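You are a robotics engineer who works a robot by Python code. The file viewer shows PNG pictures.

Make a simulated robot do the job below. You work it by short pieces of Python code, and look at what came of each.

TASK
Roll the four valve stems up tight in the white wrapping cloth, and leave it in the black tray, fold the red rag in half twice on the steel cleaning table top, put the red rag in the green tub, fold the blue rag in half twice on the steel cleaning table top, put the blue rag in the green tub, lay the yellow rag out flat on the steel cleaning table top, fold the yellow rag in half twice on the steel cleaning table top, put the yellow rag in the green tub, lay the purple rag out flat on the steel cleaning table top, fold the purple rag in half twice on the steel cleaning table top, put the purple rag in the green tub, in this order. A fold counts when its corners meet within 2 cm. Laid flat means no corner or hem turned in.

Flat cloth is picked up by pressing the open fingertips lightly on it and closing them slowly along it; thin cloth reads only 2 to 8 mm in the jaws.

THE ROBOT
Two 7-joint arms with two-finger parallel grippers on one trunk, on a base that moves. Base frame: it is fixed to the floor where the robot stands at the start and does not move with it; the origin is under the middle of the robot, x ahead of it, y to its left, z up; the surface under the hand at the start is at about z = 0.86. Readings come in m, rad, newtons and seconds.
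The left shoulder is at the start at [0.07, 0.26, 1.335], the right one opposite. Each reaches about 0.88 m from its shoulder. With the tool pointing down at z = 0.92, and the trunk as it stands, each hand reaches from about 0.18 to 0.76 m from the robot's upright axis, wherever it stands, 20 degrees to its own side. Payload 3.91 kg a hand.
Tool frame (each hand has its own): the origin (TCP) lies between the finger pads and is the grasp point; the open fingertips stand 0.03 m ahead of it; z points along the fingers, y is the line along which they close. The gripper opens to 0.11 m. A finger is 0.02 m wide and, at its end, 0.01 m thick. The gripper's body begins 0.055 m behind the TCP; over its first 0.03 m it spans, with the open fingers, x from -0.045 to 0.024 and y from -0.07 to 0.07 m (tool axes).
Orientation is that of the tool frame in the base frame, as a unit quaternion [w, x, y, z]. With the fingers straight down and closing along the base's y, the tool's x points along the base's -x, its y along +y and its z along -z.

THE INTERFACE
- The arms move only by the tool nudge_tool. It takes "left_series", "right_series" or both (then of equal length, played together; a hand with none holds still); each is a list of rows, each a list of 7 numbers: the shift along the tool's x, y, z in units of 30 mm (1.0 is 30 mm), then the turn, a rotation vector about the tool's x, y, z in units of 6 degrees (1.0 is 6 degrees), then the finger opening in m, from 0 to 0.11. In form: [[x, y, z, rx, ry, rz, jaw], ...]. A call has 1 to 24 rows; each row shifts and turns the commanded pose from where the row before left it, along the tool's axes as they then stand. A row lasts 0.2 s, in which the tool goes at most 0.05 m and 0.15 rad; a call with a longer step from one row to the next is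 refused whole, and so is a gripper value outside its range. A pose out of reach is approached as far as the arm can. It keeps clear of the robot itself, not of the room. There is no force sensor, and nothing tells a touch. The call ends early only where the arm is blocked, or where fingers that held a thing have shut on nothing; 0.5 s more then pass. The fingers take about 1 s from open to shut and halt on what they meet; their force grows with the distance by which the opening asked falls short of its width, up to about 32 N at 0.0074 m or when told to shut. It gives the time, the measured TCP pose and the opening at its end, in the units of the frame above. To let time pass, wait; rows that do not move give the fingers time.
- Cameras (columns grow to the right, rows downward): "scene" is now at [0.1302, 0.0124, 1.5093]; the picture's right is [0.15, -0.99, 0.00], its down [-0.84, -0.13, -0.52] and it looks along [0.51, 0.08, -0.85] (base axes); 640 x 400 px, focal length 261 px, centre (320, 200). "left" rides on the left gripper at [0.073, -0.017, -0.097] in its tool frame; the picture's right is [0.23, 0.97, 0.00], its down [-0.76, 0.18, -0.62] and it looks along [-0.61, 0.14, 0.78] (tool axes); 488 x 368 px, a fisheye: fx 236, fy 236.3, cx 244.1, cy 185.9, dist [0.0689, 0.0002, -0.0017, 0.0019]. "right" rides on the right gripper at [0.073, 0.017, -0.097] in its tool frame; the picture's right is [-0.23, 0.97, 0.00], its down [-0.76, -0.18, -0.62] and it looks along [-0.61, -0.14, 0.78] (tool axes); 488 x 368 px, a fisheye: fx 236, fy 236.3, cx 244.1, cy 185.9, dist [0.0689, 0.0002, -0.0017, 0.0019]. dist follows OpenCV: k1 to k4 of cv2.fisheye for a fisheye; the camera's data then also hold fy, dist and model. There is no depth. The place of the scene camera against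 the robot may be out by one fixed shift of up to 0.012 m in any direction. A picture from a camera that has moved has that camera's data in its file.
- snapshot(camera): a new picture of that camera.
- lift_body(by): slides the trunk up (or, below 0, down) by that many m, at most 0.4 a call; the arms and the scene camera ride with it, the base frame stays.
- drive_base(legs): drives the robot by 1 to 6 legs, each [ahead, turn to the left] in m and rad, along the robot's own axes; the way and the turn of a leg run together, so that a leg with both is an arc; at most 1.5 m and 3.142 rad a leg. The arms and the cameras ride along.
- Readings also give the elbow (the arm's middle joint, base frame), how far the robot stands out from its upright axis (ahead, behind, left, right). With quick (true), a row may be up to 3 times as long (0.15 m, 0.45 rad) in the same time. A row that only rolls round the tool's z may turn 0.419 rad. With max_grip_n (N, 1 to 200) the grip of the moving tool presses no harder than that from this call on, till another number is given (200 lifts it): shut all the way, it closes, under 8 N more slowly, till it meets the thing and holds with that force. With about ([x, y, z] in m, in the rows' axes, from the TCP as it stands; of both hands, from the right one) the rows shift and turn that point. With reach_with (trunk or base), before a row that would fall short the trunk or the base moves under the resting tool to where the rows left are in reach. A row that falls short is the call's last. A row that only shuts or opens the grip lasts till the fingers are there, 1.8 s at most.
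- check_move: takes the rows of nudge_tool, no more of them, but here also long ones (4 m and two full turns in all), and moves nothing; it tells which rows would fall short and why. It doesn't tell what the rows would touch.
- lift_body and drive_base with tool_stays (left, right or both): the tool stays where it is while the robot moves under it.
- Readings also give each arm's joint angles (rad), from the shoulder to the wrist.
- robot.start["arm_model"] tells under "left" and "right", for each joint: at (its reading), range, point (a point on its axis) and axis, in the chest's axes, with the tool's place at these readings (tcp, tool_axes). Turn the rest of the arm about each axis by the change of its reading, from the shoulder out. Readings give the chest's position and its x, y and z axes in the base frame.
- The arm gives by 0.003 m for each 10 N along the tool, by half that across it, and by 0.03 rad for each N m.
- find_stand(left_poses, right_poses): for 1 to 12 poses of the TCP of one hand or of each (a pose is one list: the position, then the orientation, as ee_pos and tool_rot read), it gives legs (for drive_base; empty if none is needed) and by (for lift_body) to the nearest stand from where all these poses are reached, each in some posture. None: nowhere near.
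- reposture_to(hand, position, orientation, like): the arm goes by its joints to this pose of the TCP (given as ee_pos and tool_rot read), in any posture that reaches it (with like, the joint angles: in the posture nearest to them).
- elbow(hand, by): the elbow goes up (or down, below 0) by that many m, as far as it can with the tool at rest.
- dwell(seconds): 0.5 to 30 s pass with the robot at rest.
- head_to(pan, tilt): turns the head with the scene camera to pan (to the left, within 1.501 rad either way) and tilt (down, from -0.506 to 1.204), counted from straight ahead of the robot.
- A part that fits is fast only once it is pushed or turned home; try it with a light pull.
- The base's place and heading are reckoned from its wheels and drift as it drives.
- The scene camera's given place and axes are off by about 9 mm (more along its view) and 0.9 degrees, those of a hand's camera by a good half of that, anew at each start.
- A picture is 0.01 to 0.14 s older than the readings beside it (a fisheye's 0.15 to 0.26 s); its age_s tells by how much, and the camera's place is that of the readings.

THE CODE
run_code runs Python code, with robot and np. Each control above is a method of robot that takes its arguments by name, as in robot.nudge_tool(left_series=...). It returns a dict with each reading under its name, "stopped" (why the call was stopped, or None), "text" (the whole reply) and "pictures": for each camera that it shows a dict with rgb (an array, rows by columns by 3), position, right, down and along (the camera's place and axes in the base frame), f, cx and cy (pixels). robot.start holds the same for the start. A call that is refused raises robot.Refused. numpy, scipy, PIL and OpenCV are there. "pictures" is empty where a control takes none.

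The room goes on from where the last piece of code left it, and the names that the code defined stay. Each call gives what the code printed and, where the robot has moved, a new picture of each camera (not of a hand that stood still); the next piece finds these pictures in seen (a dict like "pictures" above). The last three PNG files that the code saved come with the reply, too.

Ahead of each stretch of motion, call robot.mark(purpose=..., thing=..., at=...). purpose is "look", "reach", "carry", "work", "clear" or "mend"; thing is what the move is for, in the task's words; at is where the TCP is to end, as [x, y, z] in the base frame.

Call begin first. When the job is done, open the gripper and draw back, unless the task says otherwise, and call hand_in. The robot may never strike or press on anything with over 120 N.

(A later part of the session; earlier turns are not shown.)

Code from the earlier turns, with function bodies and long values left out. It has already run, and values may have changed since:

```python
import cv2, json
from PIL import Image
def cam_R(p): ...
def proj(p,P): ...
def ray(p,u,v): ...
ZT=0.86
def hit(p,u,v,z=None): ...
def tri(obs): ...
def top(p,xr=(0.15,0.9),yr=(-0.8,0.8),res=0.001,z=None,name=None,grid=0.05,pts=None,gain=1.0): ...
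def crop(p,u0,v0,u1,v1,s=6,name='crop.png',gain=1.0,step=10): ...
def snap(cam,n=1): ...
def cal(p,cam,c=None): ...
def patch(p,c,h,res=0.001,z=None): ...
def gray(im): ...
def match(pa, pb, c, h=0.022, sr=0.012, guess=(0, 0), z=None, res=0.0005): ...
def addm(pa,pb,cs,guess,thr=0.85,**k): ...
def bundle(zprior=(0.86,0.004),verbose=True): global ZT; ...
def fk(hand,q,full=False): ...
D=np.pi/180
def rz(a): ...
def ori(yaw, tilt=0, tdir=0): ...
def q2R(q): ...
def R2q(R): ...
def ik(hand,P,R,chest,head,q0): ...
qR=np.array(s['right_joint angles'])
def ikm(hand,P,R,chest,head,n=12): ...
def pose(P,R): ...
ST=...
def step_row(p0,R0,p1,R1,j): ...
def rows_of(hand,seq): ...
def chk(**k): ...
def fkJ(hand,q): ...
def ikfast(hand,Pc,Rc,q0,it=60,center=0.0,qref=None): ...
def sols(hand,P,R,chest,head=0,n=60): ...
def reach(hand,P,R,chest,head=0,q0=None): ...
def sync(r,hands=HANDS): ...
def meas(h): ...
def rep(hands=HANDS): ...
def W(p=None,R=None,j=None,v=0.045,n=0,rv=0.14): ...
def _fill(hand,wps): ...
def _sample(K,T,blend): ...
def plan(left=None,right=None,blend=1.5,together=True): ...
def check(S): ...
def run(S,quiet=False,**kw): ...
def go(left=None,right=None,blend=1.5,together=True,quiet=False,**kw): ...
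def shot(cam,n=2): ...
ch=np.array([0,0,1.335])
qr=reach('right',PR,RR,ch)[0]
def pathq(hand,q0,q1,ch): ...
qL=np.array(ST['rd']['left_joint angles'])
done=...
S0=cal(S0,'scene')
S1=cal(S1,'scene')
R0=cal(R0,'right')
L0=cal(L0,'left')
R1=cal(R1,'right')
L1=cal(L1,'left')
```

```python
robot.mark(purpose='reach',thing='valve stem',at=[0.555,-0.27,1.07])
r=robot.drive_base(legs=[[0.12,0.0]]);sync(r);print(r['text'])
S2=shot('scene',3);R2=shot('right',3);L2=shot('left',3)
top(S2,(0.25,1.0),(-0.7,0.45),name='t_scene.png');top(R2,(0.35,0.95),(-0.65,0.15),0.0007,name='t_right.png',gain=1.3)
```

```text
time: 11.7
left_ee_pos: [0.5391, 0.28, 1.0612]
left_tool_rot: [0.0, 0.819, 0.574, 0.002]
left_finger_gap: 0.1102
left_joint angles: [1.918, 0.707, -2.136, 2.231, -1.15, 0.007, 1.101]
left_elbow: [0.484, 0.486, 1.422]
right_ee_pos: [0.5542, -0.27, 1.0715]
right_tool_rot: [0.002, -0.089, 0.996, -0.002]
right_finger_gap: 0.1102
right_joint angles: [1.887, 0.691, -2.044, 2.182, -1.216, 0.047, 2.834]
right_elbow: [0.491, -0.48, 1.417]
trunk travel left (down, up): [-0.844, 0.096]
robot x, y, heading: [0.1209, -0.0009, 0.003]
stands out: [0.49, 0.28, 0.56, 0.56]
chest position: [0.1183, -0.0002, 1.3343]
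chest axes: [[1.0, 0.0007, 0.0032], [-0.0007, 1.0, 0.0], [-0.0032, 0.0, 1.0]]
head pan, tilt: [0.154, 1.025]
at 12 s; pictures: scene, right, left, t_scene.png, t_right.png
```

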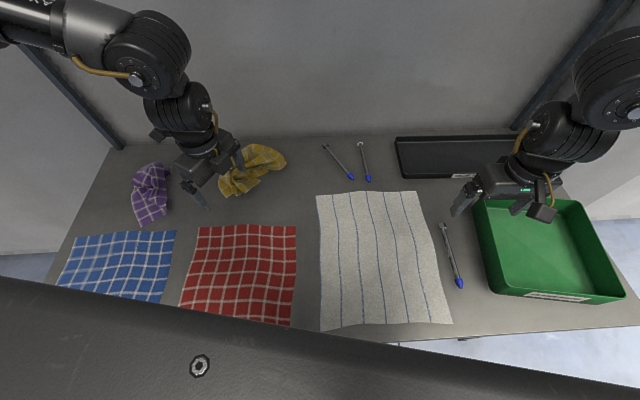

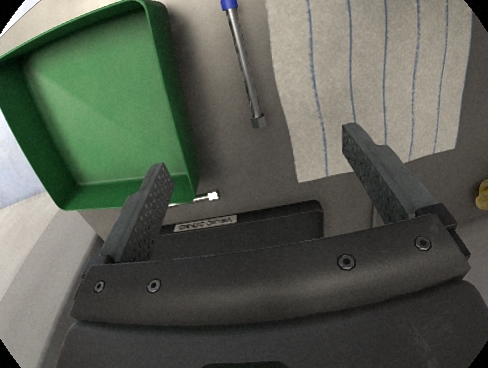

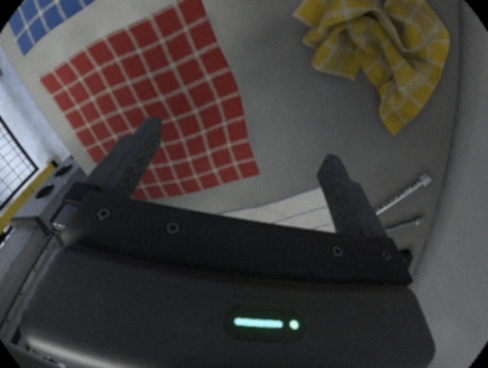

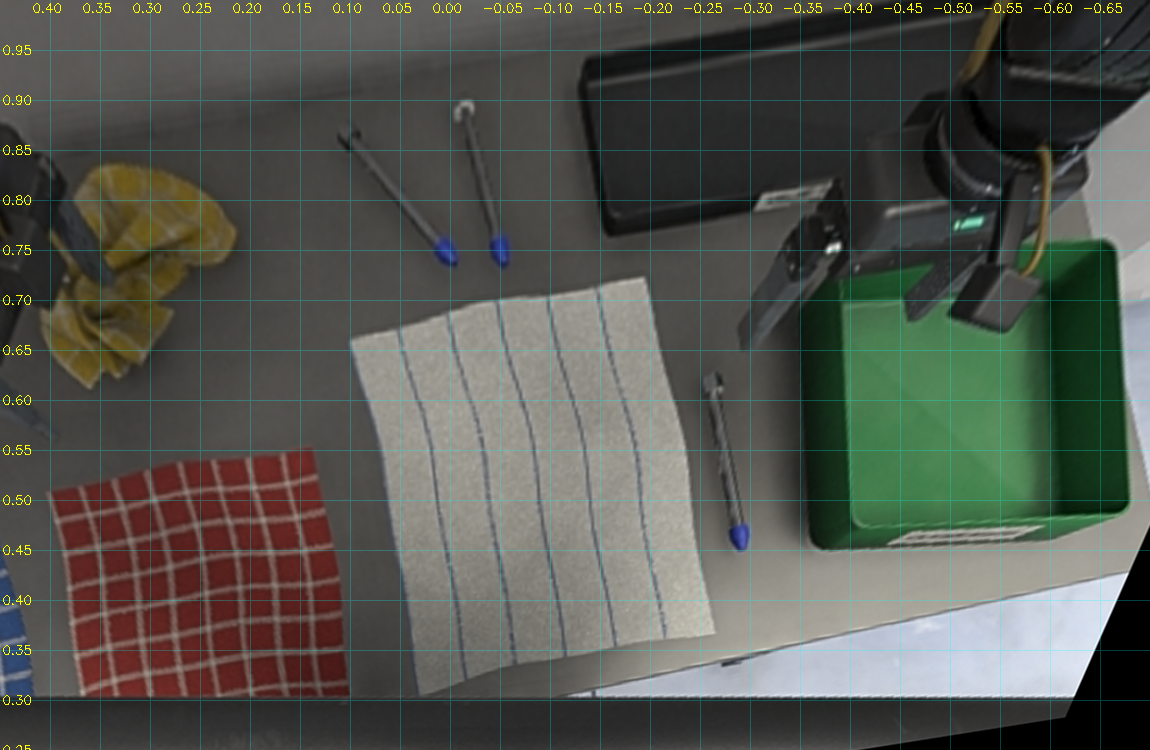

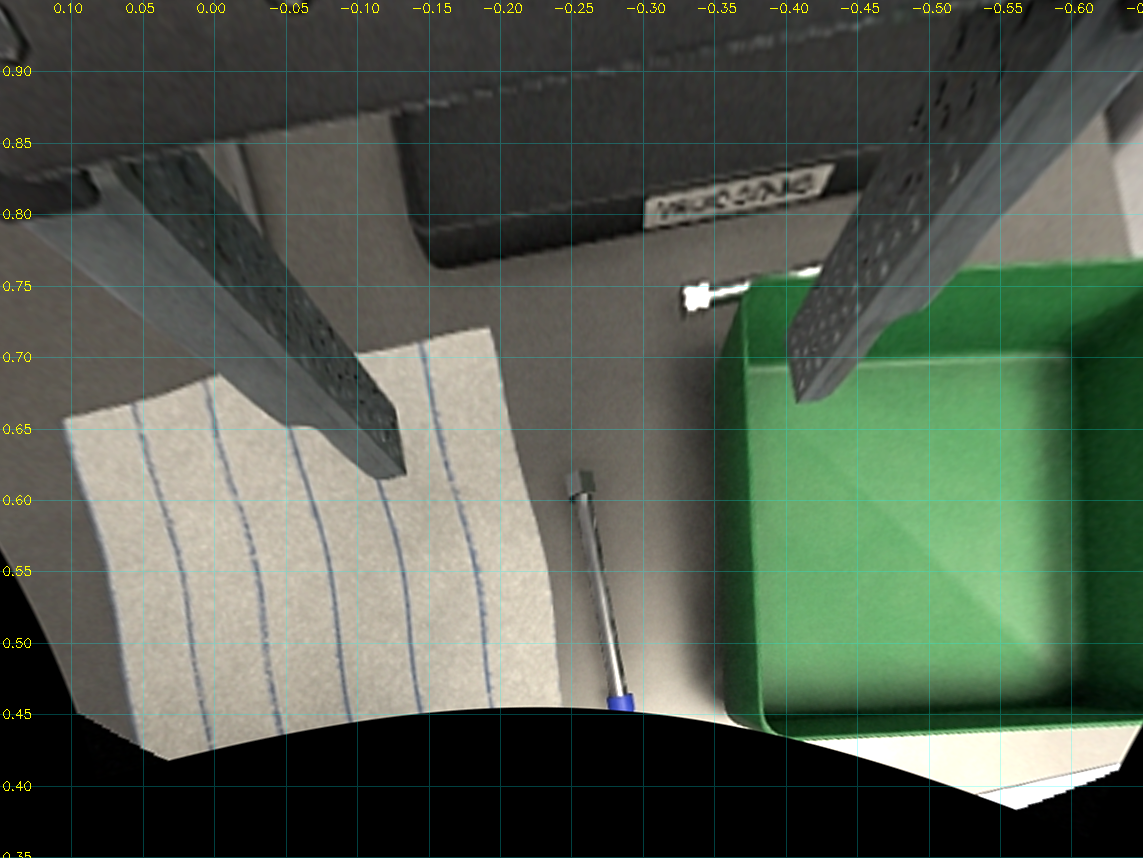

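```python
a=top(S2,(0.68,0.92),(-0.10,0.15),0.0004,z=ZT+0.009,grid=0.02,gain=1.6);b=top(L2,(0.68,0.92),(-0.10,0.15),0.0004,z=ZT+0.009,grid=0.02,gain=2.0)
Image.fromarray(np.hstack([a,b])).save('c1.png')
a=top(S2,(0.42,0.66),(-0.35,-0.2),0.0004,z=ZT+0.009,grid=0.02,gain=1.6);b=top(R2,(0.42,0.66),(-0.35,-0.2),0.0004,z=ZT+0.009,grid=0.02,gain=1.4);c=top(R1,(0.42,0.66),(-0.35,-0.2),0.0004,z=ZT+0.009,grid=0.02,gain=1.4)
Image.fromarray(np.hstack([a,b,c])).save('c2.png')
a=top(S0,(0.68,0.84),(-0.54,-0.3),0.0004,z=ZT+0.009,grid=0.02,gain=1.3);b=top(R0,(0.68,0.84),(-0.54,-0.3),0.0004,z=ZT+0.009,grid=0.02,gain=1.3);c=top(R2,(0.68,0.84),(-0.54,-0.3),0.0004,z=ZT+0.009,grid=0.02,gain=1.3)
Image.fromarray(np.hstack([a,b,c])).save('c3.png')
```

```text
at 12 s; pictures: c1.png, c2.png, c3.png
```

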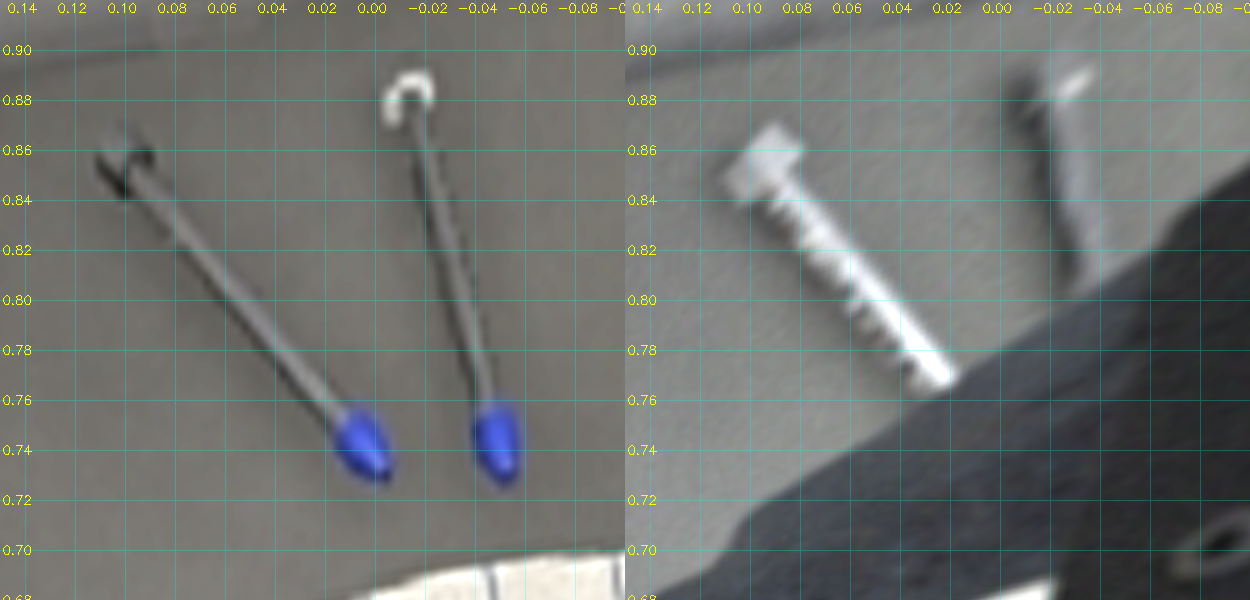

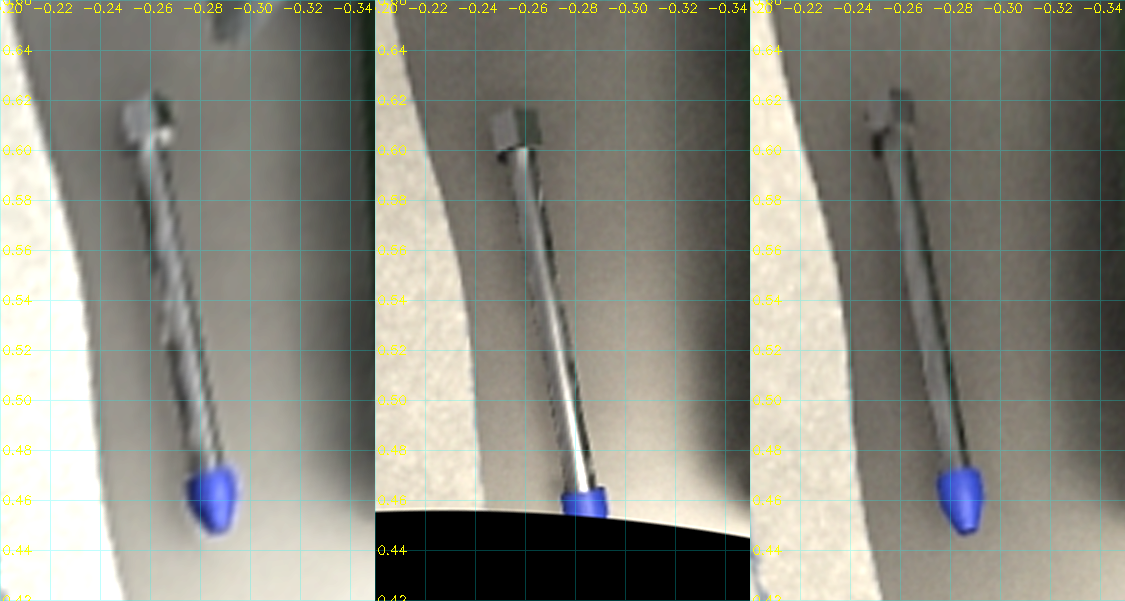

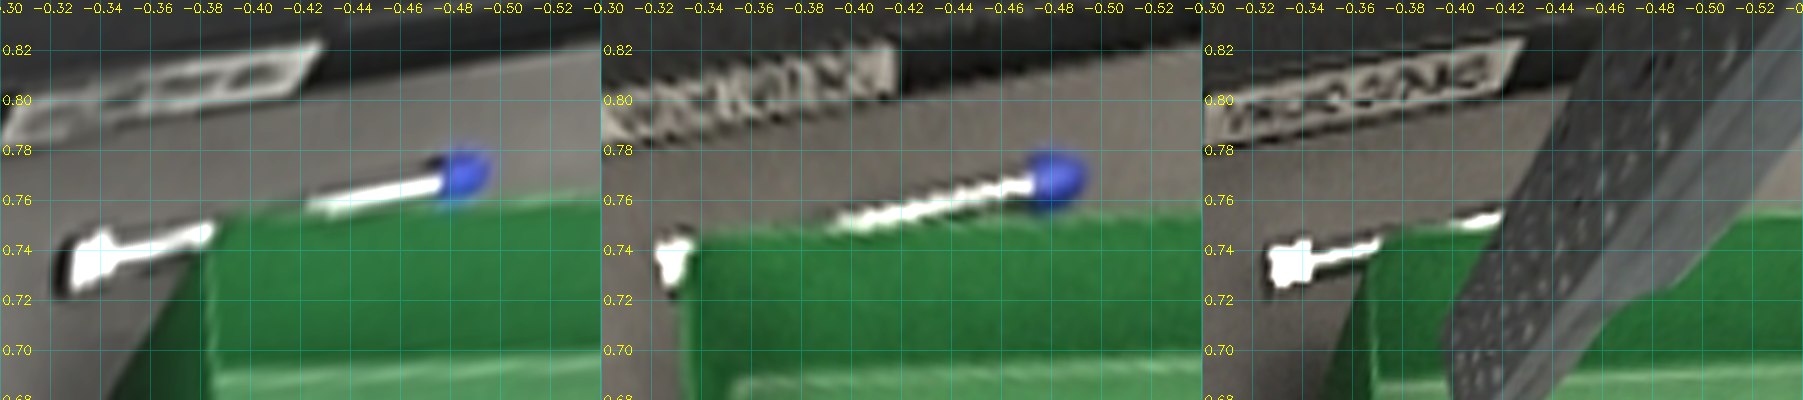

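```python
def tcp(P,R): return np.array(P,float)-0.03*R[:,2]
def hd(a): return np.array([np.cos(a*D),np.sin(a*D),0])
UP=np.array([0,0,1.])
RC=ori(10.5);PC=tcp((0.532,-0.271,ZT+0.0035),RC)
RA=ori(-139.5,22,40.5);PA=tcp(np.array([0.795,0.050,ZT+0.007])-0.012*hd(40.5),RA)
robot.mark(purpose='reach',thing='valve stems',at=list(PC))
S=plan(left=[W(PA-0.08*RA[:,2],RA,0.04),W(PA,v=0.025)],right=[W(PC+0.07*UP,RC,0.04),W(PC,v=0.025)])
print(len(S['left']),check(S))
```

```text
13 every row is in reach
at 12 s; pictures: scene
```

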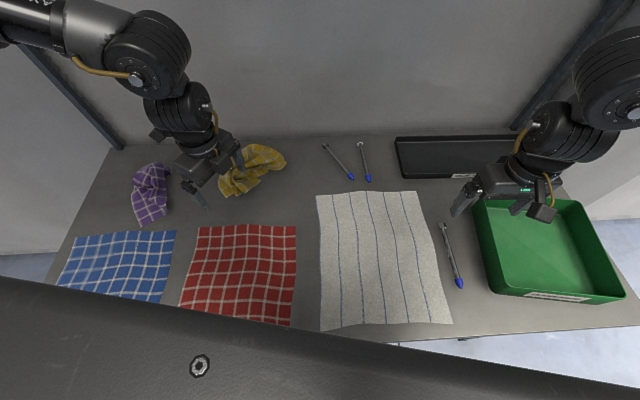

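```python
run(S)
```

```text
left p=[0.7785 0.0353 0.8928] err_mm=[ 1.2  0.4 -1.1] rot_err=0.003 gap=0.0401 q=[ 1.34 -0.42 -2.56  0.45 -1.    0.28  0.3 ]
right p=[ 0.5349 -0.2712  0.8912] err_mm=[ 2.9 -0.2 -1.3] rot_err=0.007 gap=0.0398 q=[ 1.48  0.64 -2.16  1.97 -0.99 -0.3   2.65]
t=15.0 stopped=None chest=[0.1224, -0.0007, 1.334]
at 15 s; pictures: scene, right, left
```

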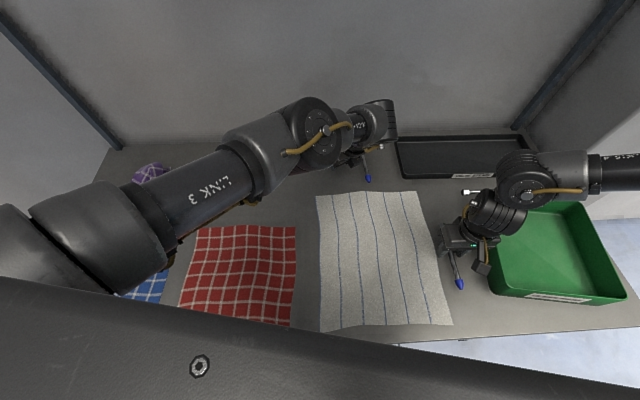

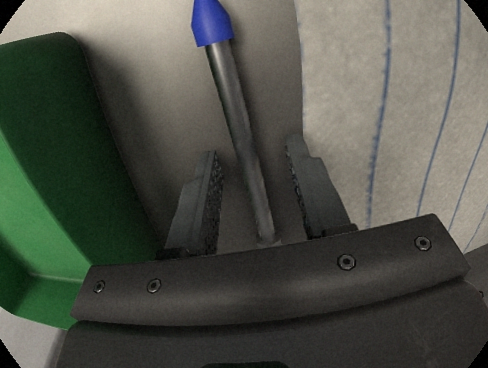

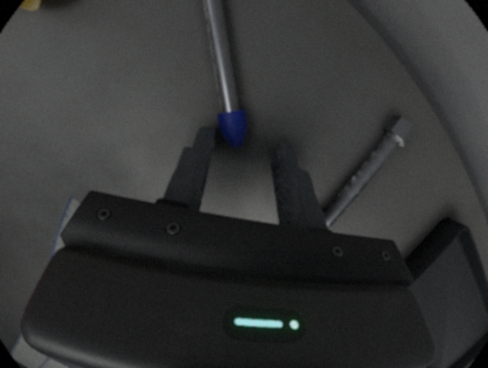

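```python
L3=shot('left',3);R3=shot('right',3)
def draw(p,segs,name,s=2.5,gain=1.5):
    im=cv2.resize(np.clip(p['rgb']*gain,0,255).astype(np.uint8),None,fx=s,fy=s,interpolation=cv2.INTER_CUBIC)
    for sg in segs:
        sg=np.array(sg,float);pts=np.concatenate([np.linspace(a,b,10) for a,b in zip(sg[:-1],sg[1:])])
        uv=((proj(p,pts)+.5)*s).astype(np.int32);cv2.polylines(im,[uv],False,(255,255,0),1)
        for q in ((proj(p,sg)+.5)*s).astype(int): cv2.circle(im,tuple(int(x) for x in q),3,(255,0,0),-1)
    if name: Image.fromarray(im).save(name)
    return im
def fingers(h):
    p,R=meas(h);g=ST['rd'][h+'_finger_gap']/2
    return [[p+R@np.array(a) for a in[(.01,sg*g,-.02),(.01,sg*g,.03),(-.01,sg*g,.03),(-.01,sg*g,-.02)]] for sg in(1,-1)]
z=ZT+.009
draw(L3,fingers('left')+[[(0.729,-0.005,z),(0.861,0.106,z)],[(0.726,-0.053,z),(0.890,-0.012,z)]],'c1.png',gain=2)
draw(R3,fingers('right')+[[(0.446,-0.287,z),(0.618,-0.255,z)]],'c2.png',gain=1.3)
print(L3['position'],meas('left'))
```

```text
[0.791 0.067 1.016] (array([0.778, 0.035, 0.893]), array([[ 0.705,  0.65 ,  0.282],
       [ 0.602, -0.76 ,  0.244],
       [ 0.373, -0.002, -0.928]]))
at 15 s; pictures: c1.png, c2.png
```

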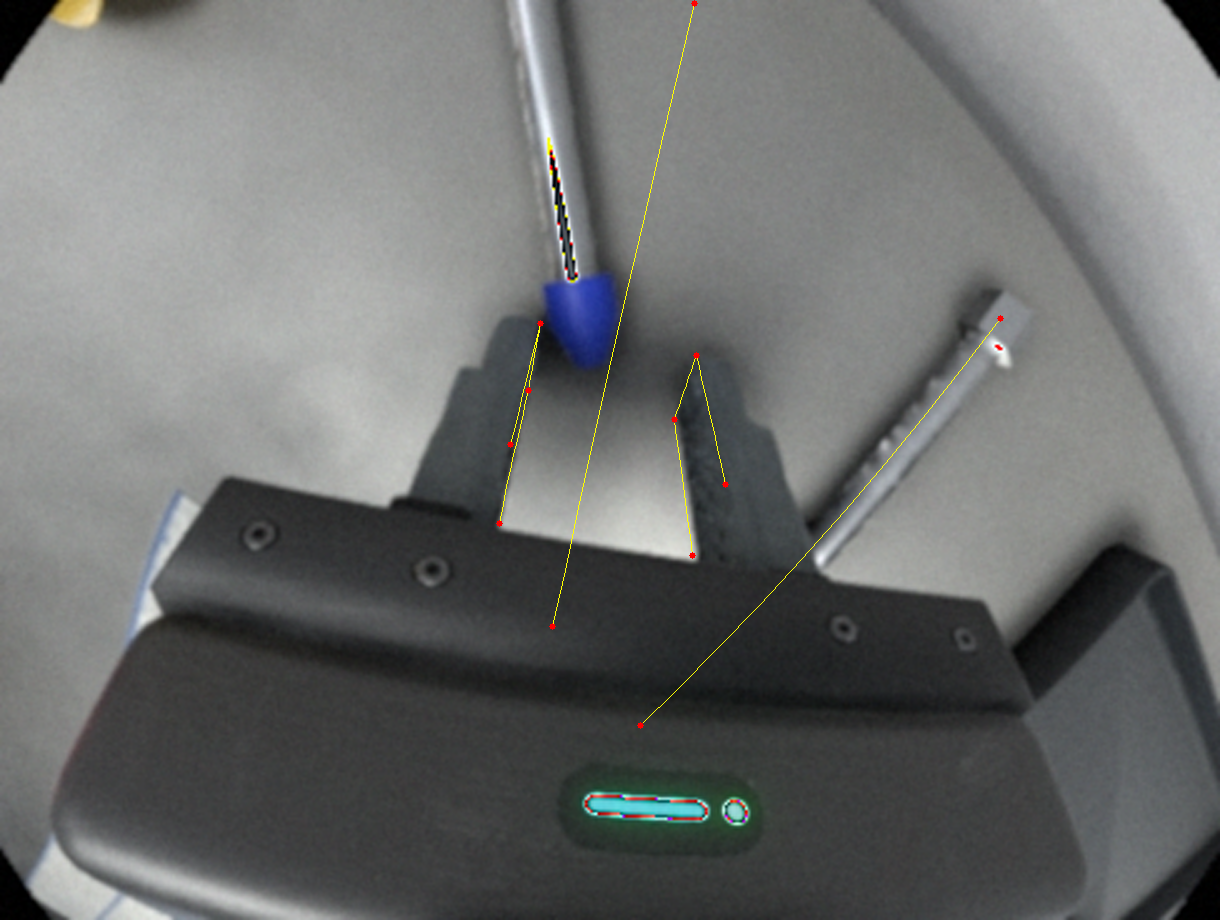

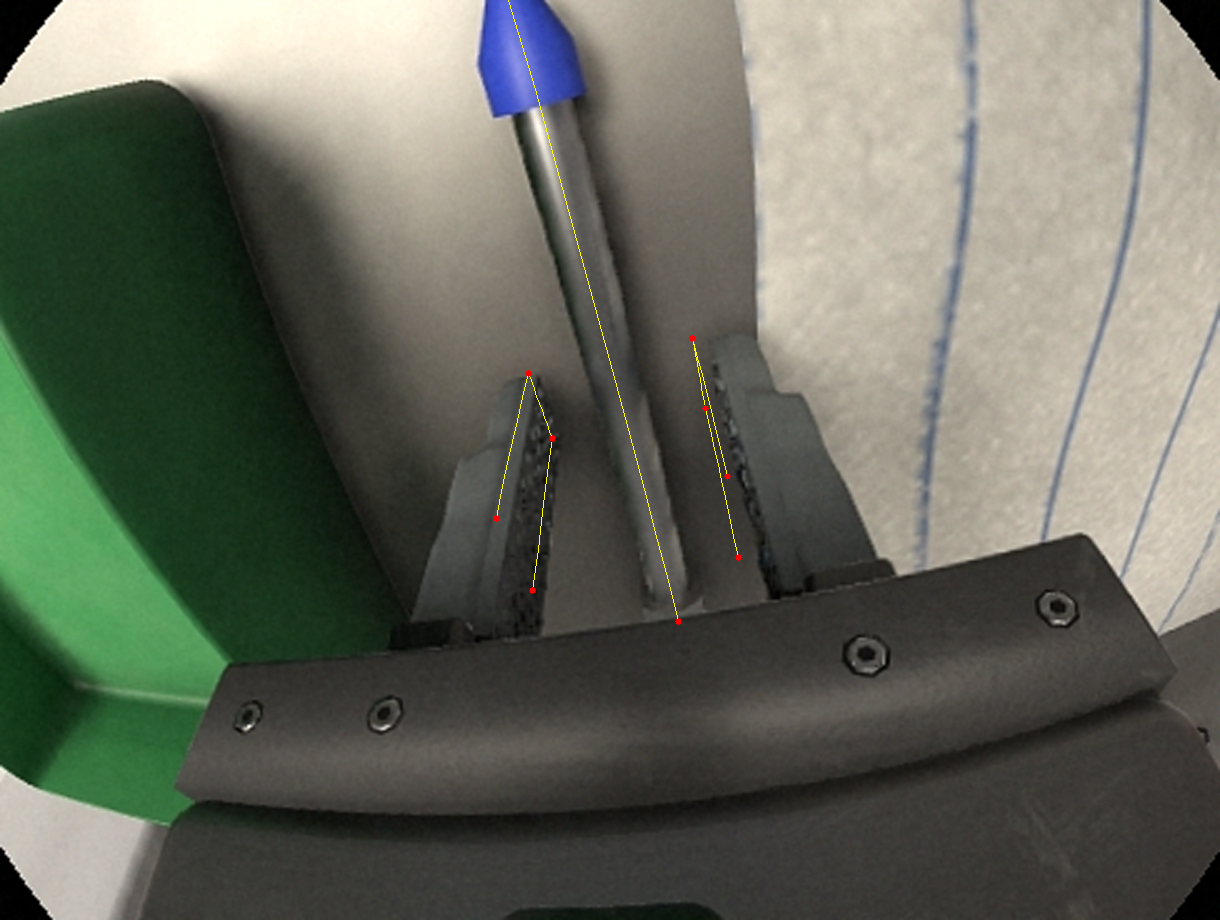

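```python
for p,R,j in S['left']: print(p+0.03*R[:,2],R[:,2],round(j,3))
print(ST['rd']['text'])
def draw(p,segs,name,s=2.5,gain=1.5):
    im=cv2.resize(np.clip(p['rgb']*float(gain),0,255).astype(np.uint8),None,fx=s,fy=s,interpolation=cv2.INTER_CUBIC)
    for sg in segs:
        sg=np.array(sg,float);pts=np.concatenate([np.linspace(a,b,10) for a,b in zip(sg[:-1],sg[1:])])
        uv=((proj(p,pts)+.5)*s).astype(np.int32);cv2.polylines(im,[uv],False,(255,255,0),1)
        for q in ((proj(p,sg)+.5)*s).astype(int): cv2.circle(im,tuple(int(x) for x in q),3,(255,0,0),-1)
    if name: Image.fromarray(im).save(name)
    return im
top(L3,(0.68,0.95),(-0.10,0.25),0.0004,z=ZT+0.009,grid=0.02,gain=1.8,name='c1.png')
S3=shot('scene',2);crop(S3,280,90,420,200,8,'c2.png',1.5)
```

```text
[0.549 0.269 1.027] [ 0.013  0.016 -1.   ] 0.108
[0.573 0.241 1.017] [ 0.039  0.049 -0.998] 0.099
[0.6   0.21  1.006] [ 0.069  0.085 -0.994] 0.091
[0.628 0.178 0.995] [ 0.102  0.118 -0.988] 0.082
[0.655 0.147 0.983] [ 0.136  0.149 -0.979] 0.074
[0.683 0.115 0.972] [ 0.172  0.177 -0.969] 0.065
[0.71  0.084 0.961] [ 0.21   0.202 -0.957] 0.056
[0.738 0.052 0.95 ] [ 0.248  0.225 -0.942] 0.048
[0.76  0.029 0.937] [ 0.278  0.24  -0.93 ] 0.04
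[0.77  0.029 0.916] [ 0.285  0.243 -0.927] 0.04
[0.777 0.035 0.894] [ 0.285  0.243 -0.927] 0.04
[0.784 0.04  0.874] [ 0.285  0.243 -0.927] 0.04
[0.786 0.042 0.866] [ 0.285  0.243 -0.927] 0.04
time: 15.0
left_ee_pos: [0.7785, 0.0353, 0.8928]
left_tool_rot: [-0.067, 0.921, 0.34, 0.178]
left_finger_gap: 0.0401
left_joint angles: [1.344, -0.419, -2.56, 0.452, -1.004, 0.278, 0.295]
left_elbow: [0.517, 0.091, 1.233]
right_ee_pos: [0.5349, -0.2712, 0.8912]
right_tool_rot: [-0.003, -0.093, 0.996, 0.001]
right_finger_gap: 0.0398
right_joint angles: [1.475, 0.641, -2.162, 1.97, -0.988, -0.305, 2.646]
right_elbow: [0.508, -0.466, 1.286]
left joints allow a turn about the tool's z of: [0.0, 0.0]
right joints allow a turn about the tool's z of: [0.349, -5.76]
trunk travel left (down, up): [-0.844, 0.096]
robot x, y, heading: [0.121, -0.0009, 0.003]
stands out: [0.69, 0.28, 0.34, 0.54]
chest position: [0.1224, -0.0007, 1.334]
chest axes: [[1.0, 0.0004, -0.0001], [-0.0004, 1.0, 0.0004], [0.0001, -0.0004, 1.0]]
head pan, tilt: [0.154, 1.025]
at 15 s; pictures: c1.png, c2.png
```

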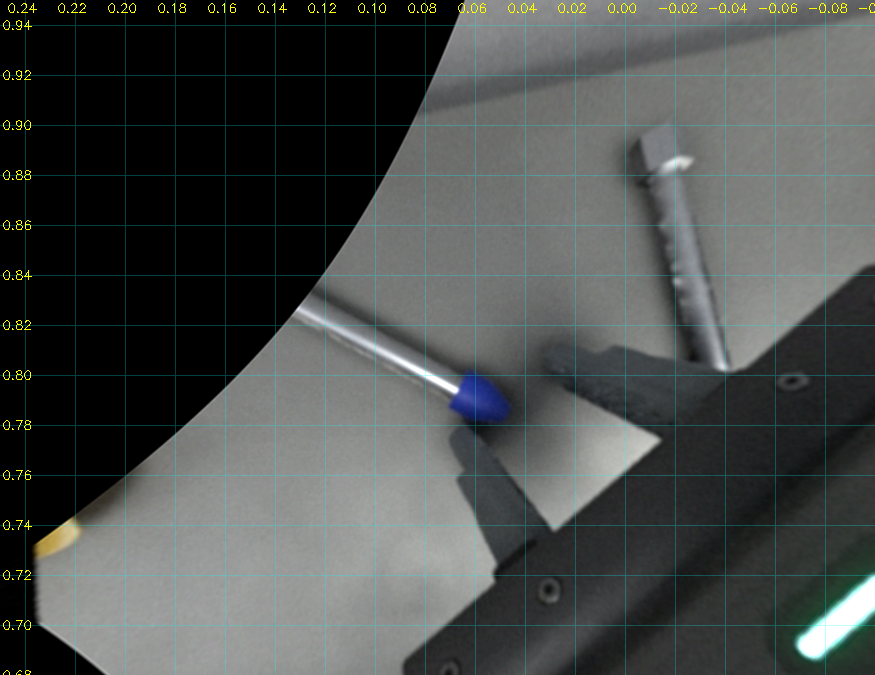

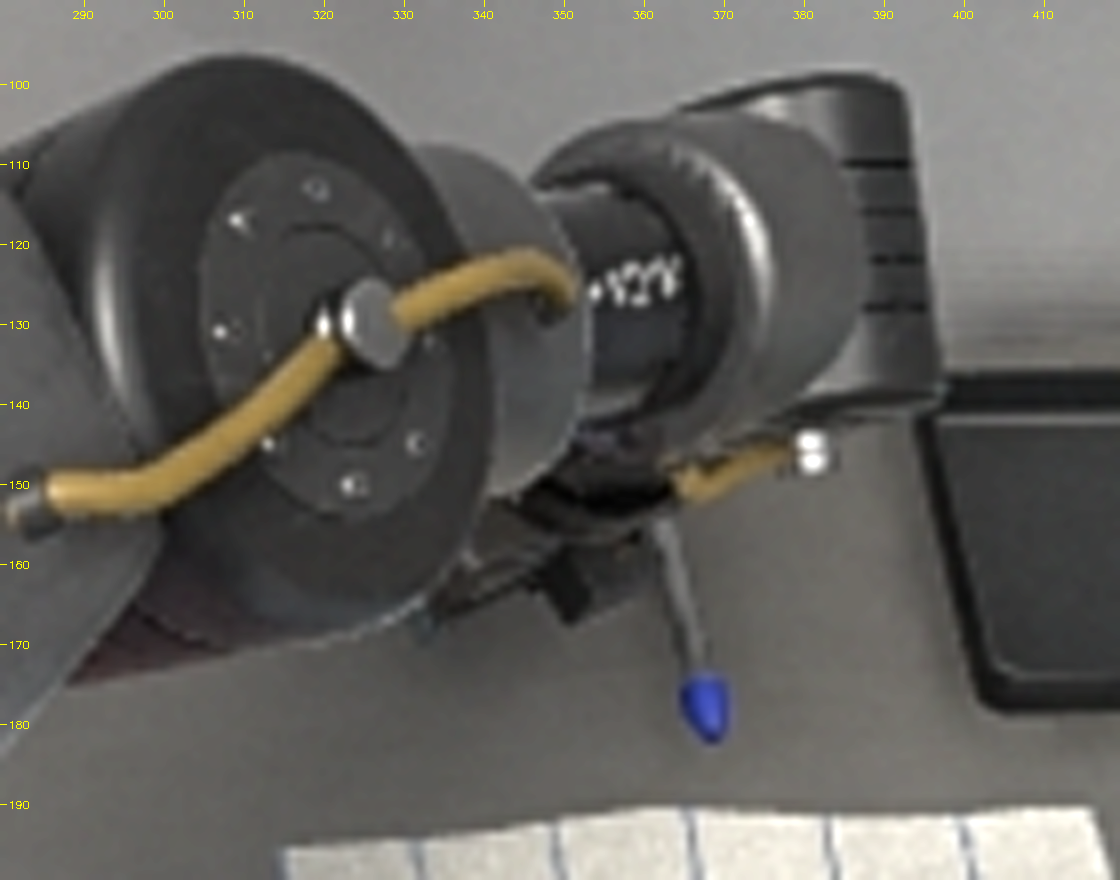

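```python
def chest():
    r=ST['rd'];ax=np.array(r['chest axes']);return np.array(r['chest position']),np.degrees(np.arctan2(ax[0][1],ax[0][0]))
def trace(hand,seq,q=None,ch=None,show=True,center=0.3):
    c,h=chest() if ch is None else ch
    q=np.array(ST['rd'][hand+'_joint angles']) if q is None else np.array(q);out=[]
    for p,R,j in seq:
        q1,e,er,pts=ikfast(hand,rz(-h)@(p-c),rz(-h)@R,q,it=25,center=center)
        out.append(np.concatenate([q1,[np.abs(q1-q).max(),e+.25*er]]));q=q1
    out=np.array(out)
    if show: print(out)
    return out
o=trace('left',S['left'],q=[1.918,0.707,-2.136,2.231,-1.15,0.007,1.101])
c,h=chest()
for nm,P,R in[('A',(0.812,0.100,ZT+.007),ori(-116.5,22,40)),('A2',(0.812,0.100,ZT+.007),ori(-116.5,12,10)),('A3',(0.812,0.100,ZT+.004),ori(-116.5)),('A4',(0.812,0.100,ZT+.007),ori(-116.5,30,45))]:
    for dx,dz in[(0,0),(0,-0.06),(0.05,0),(0.05,-0.06),(0.08,0)]:
        q,e,er,pts=reach('left',tcp(P,R),R,c+np.array([dx,0,dz]));print(nm,dx,dz,q,round(e+er*.25,3))
```

```text
[[ 1.911  0.66  -2.14   2.216 -1.144 -0.005  1.111  0.047  0.   ]
 [ 1.883  0.533 -2.147  2.128 -1.129 -0.021  1.095  0.127  0.   ]
 [ 1.853  0.402 -2.154  2.014 -1.123 -0.027  1.057  0.131  0.   ]
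 [ 1.821  0.279 -2.159  1.884 -1.126 -0.026  1.     0.13   0.   ]
 [ 1.784  0.163 -2.161  1.735 -1.138 -0.02   0.922  0.149  0.   ]
 [ 1.738  0.053 -2.158  1.564 -1.16  -0.015  0.821  0.171  0.   ]
 [ 1.679 -0.055 -2.147  1.362 -1.194 -0.018  0.689  0.202  0.   ]
 [ 1.601 -0.167 -2.118  1.107 -1.24  -0.039  0.509  0.254  0.   ]
 [ 1.503 -0.265 -2.064  0.821 -1.276 -0.094  0.293  0.286  0.   ]
 [ 1.411 -0.294 -1.973  0.631 -1.28  -0.191  0.124  0.19   0.   ]
 [ 1.321 -0.311 -1.823  0.449 -1.255 -0.333 -0.071  0.195  0.   ]
 [ 1.175 -0.252 -1.237  0.382 -1.129 -0.878 -0.497  0.586  0.   ]
 [ 1.015 -0.183 -0.862  0.575 -0.911 -1.26  -0.851  0.382  0.   ]]
A 0 0 [ 1.312 -0.284 -2.227  0.357 -1.079  0.043  0.371] 0.0
A 0 -0.06 [ 1.388 -0.143 -1.757  0.575 -1.279 -0.347  0.268] 0.0
A 0.05 0 [ 1.276 -0.046 -1.732  0.844 -1.276 -0.508  0.436] 0.0
A 0.05 -0.06 [ 1.5   -0.051 -2.006  1.062 -1.265 -0.226  0.7  ] 0.0
A 0.08 0 [ 1.344 -0.022 -1.914  1.069 -1.269 -0.413  0.683] 0.0
A2 0 0 [ 1.346 -0.124 -2.028  0.495 -1.029  0.089  0.284] 0.0
A2 0 -0.06 [ 1.456 -0.034 -1.904  0.713 -1.147 -0.004  0.34 ] 0.0
A2 0.05 0 [ 1.322  0.074 -1.777  0.953 -1.141 -0.258  0.412] 0.0
A2 0.05 -0.06 [ 1.503  0.091 -1.932  1.13  -1.141 -0.107  0.606] 0.0
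A2 0.08 0 [ 1.351  0.122 -1.849  1.157 -1.133 -0.276  0.575] 0.0
A3 0 0 [ 1.335 -0.245 -2.546  0.277 -0.88   0.776  0.497] 0.036
A3 0 -0.06 [ 1.512 -0.197 -2.546  0.524 -0.86   0.757  0.592] 0.016
A3 0.05 0 [ 1.408 -0.115 -2.243  0.628 -1.018  0.401  0.453] 0.0
A3 0.05 -0.06 [ 1.53  -0.042 -2.135  0.818 -1.113  0.342  0.489] 0.0
A3 0.08 0 [ 1.391  0.01  -1.991  0.863 -1.131  0.127  0.457] 0.0
A4 0 0 [ 1.29  -0.381 -2.546  0.353 -1.057  0.144  0.577] 0.0
A4 0 -0.06 [ 1.284 -0.163 -1.429  0.525 -1.309 -0.818  0.124] 0.0
A4 0.05 0 [ 1.198 -0.102 -1.593  0.762 -1.342 -0.788  0.387] 0.0
A4 0.05 -0.06 [ 1.47  -0.131 -2.027  1.005 -1.35  -0.336  0.75 ] 0.0
A4 0.08 0 [ 1.304 -0.102 -1.915  0.991 -1.362 -0.543  0.726] 0.0
at 15 s; pictures: none, as the robot has not moved
```

```python
sync(ST['rd'])
def shut(left=None,right=None,**kw):
    S={h:[(ST['cmd'][h][0],ST['cmd'][h][1],j)] for h,j in(('left',left),('right',right)) if j is not None}
    return run(S,**kw)
def audit(S,show=False):
    for h,v in S.items():
        o=trace(h,v,show=show);print(h,'rows',len(v),'min elbow %.2f max step %.2f max err %.4f q2min %.2f q5min %.2f'%(o[:,3].min(),o[1:,7].max() if len(v)>1 else 0,o[:,8].max(),o[:,1].min(),o[:,4].min()))
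    print(check(S))
robot.mark(purpose='reach',thing='valve stem',at=list(ST['cmd']['right'][0]))
shut(right=0.0)
RA=ori(-116.5,10,20)
pl=ST['cmd']['left'][0];pr=ST['cmd']['right'][0]
S=plan(left=[W(pl+np.array([-0.012,0.004,0.03]),v=0.009),W((0.70,0.10,0.975),RA,v=0.02,rv=0.07)],right=[W(pr+0.03*UP,v=0.02),W((0.50,-0.20,0.97),ori(60))])
audit(S,True)
```

```text
right p=[ 0.535  -0.2713  0.8909] err_mm=[ 0.1 -0.1 -0.3] rot_err=0.002 gap=0.0112 q=[ 1.48  0.64 -2.16  1.97 -0.99 -0.3   2.64]
t=15.7 stopped=None chest=[0.1225, -0.0005, 1.334]
[[ 1.333 -0.381 -2.342  0.434 -1.09   0.107  0.157  0.222  0.004]
 [ 1.331 -0.368 -2.21   0.415 -1.147  0.006  0.077  0.132  0.   ]
 [ 1.326 -0.309 -1.957  0.464 -1.216 -0.22  -0.017  0.253  0.   ]
 [ 1.307 -0.252 -1.734  0.523 -1.275 -0.426 -0.078  0.223  0.   ]
 [ 1.302 -0.187 -1.624  0.636 -1.335 -0.516 -0.021  0.113  0.   ]
 [ 1.339 -0.124 -1.682  0.793 -1.366 -0.437  0.152  0.173  0.   ]
 [ 1.416 -0.075 -1.835  0.961 -1.324 -0.278  0.354  0.202  0.   ]
 [ 1.492 -0.034 -1.956  1.109 -1.254 -0.162  0.526  0.172  0.   ]
 [ 1.546  0.01  -2.014  1.227 -1.201 -0.106  0.655  0.129  0.   ]
 [ 1.583  0.057 -2.036  1.327 -1.166 -0.081  0.758  0.103  0.   ]
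 [ 1.609  0.102 -2.042  1.409 -1.141 -0.07   0.839  0.081  0.   ]
 [ 1.619  0.119 -2.046  1.439 -1.13  -0.066  0.869  0.03   0.   ]]
left rows 12 min elbow 0.42 max step 0.25 max err 0.0035 q2min -0.38 q5min -1.37
[[ 1.387  0.684 -1.998  1.967 -1.113 -0.329  2.621  0.164  0.   ]
 [ 1.395  0.69  -1.982  1.983 -1.135 -0.322  2.634  0.022  0.   ]
 [ 1.42   0.691 -1.992  2.003 -1.14  -0.309  2.652  0.026  0.   ]
 [ 1.449  0.69  -2.006  2.023 -1.141 -0.296  2.667  0.028  0.   ]
 [ 1.479  0.673 -2.027  2.051 -1.138 -0.288  2.639  0.03   0.   ]
 [ 1.51   0.642 -2.054  2.085 -1.132 -0.286  2.576  0.063  0.   ]
 [ 1.54   0.609 -2.078  2.118 -1.124 -0.282  2.511  0.065  0.   ]
 [ 1.568  0.573 -2.098  2.15  -1.117 -0.278  2.445  0.066  0.   ]
 [ 1.595  0.537 -2.116  2.179 -1.109 -0.274  2.379  0.066  0.   ]
 [ 1.622  0.499 -2.129  2.207 -1.102 -0.268  2.312  0.067  0.   ]
 [ 1.644  0.464 -2.139  2.231 -1.095 -0.263  2.251  0.061  0.   ]
 [ 1.653  0.45  -2.143  2.239 -1.091 -0.26   2.227  0.024  0.   ]]
right rows 12 min elbow 1.97 max step 0.07 max err 0.0000 q2min 0.45 q5min -1.14
every row is in reach
at 16 s; pictures: scene, right
```

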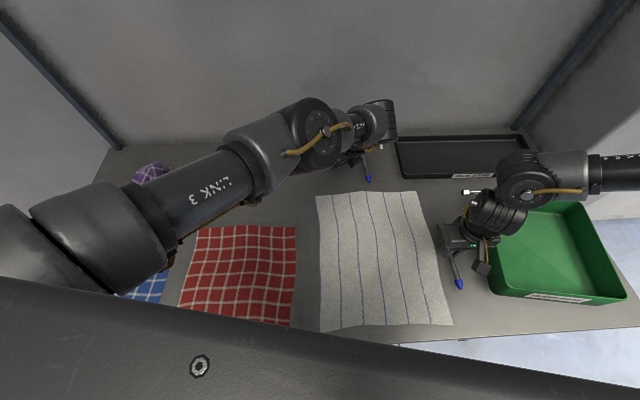

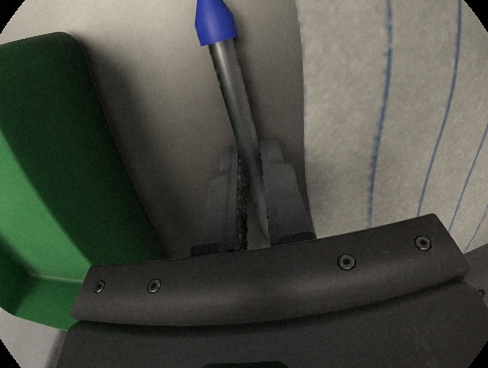

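```python
def cl(sv,t,z): return np.array([0.694,-0.046,z])-sv*hd(12)+t*hd(102)
P1=cl(0.128,-0.004,0.8945);RR_=ori(102)
S=plan(left=[W(pl+np.array([-0.022,0.002,0.024]),v=0.007),W((0.70,0.12,0.975),RA,v=0.015,rv=0.06)],
       right=[W(pr+0.035*UP,v=0.025),W((0.555,-0.17,0.95),ori(60)),W(P1+0.035*UP,RR_),W(P1,v=0.015)],together=False)
audit(S)
robot.mark(purpose='carry',thing='valve stem',at=list(P1))
run(S)
```

```text
left rows 17 min elbow 0.41 max step 0.26 max err 0.0037 q2min -0.38 q5min -1.41
right rows 17 min elbow 1.68 max step 0.13 max err 0.0000 q2min 0.13 q5min -1.14
every row is in reach
left p=[0.7013 0.1197 0.9745] err_mm=[ 1.3 -0.3 -0.5] rot_err=0.001 gap=0.0401 q=[ 1.57  0.19 -1.95  1.45 -1.2  -0.13  0.81]
right p=[ 0.5703 -0.0764  0.8947] err_mm=[0.7 0.1 0.2] rot_err=0.010 gap=0.0109 q=[ 1.52  0.09 -2.18  1.7  -0.97 -0.13  1.39]
t=19.6 stopped=None chest=[0.1226, 0.0, 1.334]
at 20 s; pictures: scene, right, left
```

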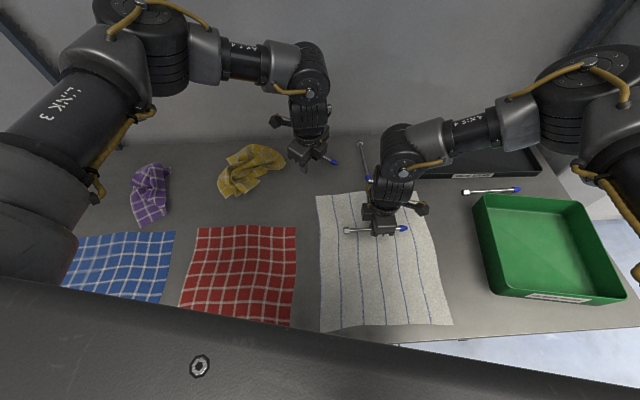

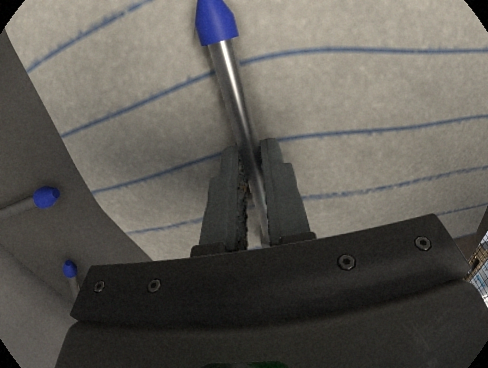

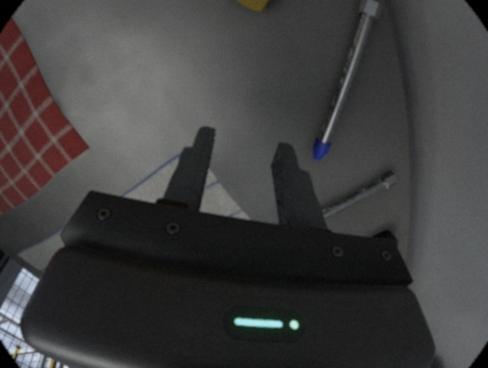

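```python
L4=shot('left',3);R4=shot('right',3);S4=shot('scene',3)
a=crop(R3,190,125,320,205,8,None,1.6);b=crop(R4,190,125,320,205,8,None,1.6)
Image.fromarray(np.vstack([a,b])).save('c1.png')
a=crop(L4,180,115,310,195,8,None,2.0);b=crop(L3,180,115,310,195,8,None,2.0)
Image.fromarray(np.vstack([a,b])).save('c2.png')
a=crop(R1,135,150,195,210,8,None,1.8);b=crop(R1,325,110,385,170,8,None,1.6);c=crop(L0,125,105,185,165,8,None,1.8);d=crop(L2,300,140,360,200,8,None,1.8)
Image.fromarray(np.vstack([np.hstack([a,b]),np.hstack([c,d])])).save('c3.png')
def toolcam(p,hand):
    # predicted pixel of points given in the tool frame
    return None
for h,p in(('right',R4),('left',L4)):
    P,R=meas(h)
    for g in(0.02,0.055):
        print(h,g,[proj(p,P+R@np.array([x,sg*g,.03])).round(1) for sg in(-1,1) for x in(.01,-.01)])
```

```text
right 0.02 [array([207.5, 148.4]), array([217.4, 174.6]), array([273.6, 134.3]), array([278.8, 162.6])]
right 0.055 [array([156.4, 160.6]), array([169. , 184.5]), array([332.5, 123.4]), array([333.4, 152.4])]
left 0.02 [array([215.7, 128.5]), array([210.9, 155.5]), array([278. , 141.7]), array([269.1, 166.9])]
left 0.055 [array([160.5, 118.5]), array([159.5, 146. ]), array([327. , 153.4]), array([315.6, 176.7])]
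at 20 s; pictures: c1.png, c2.png, c3.png
```

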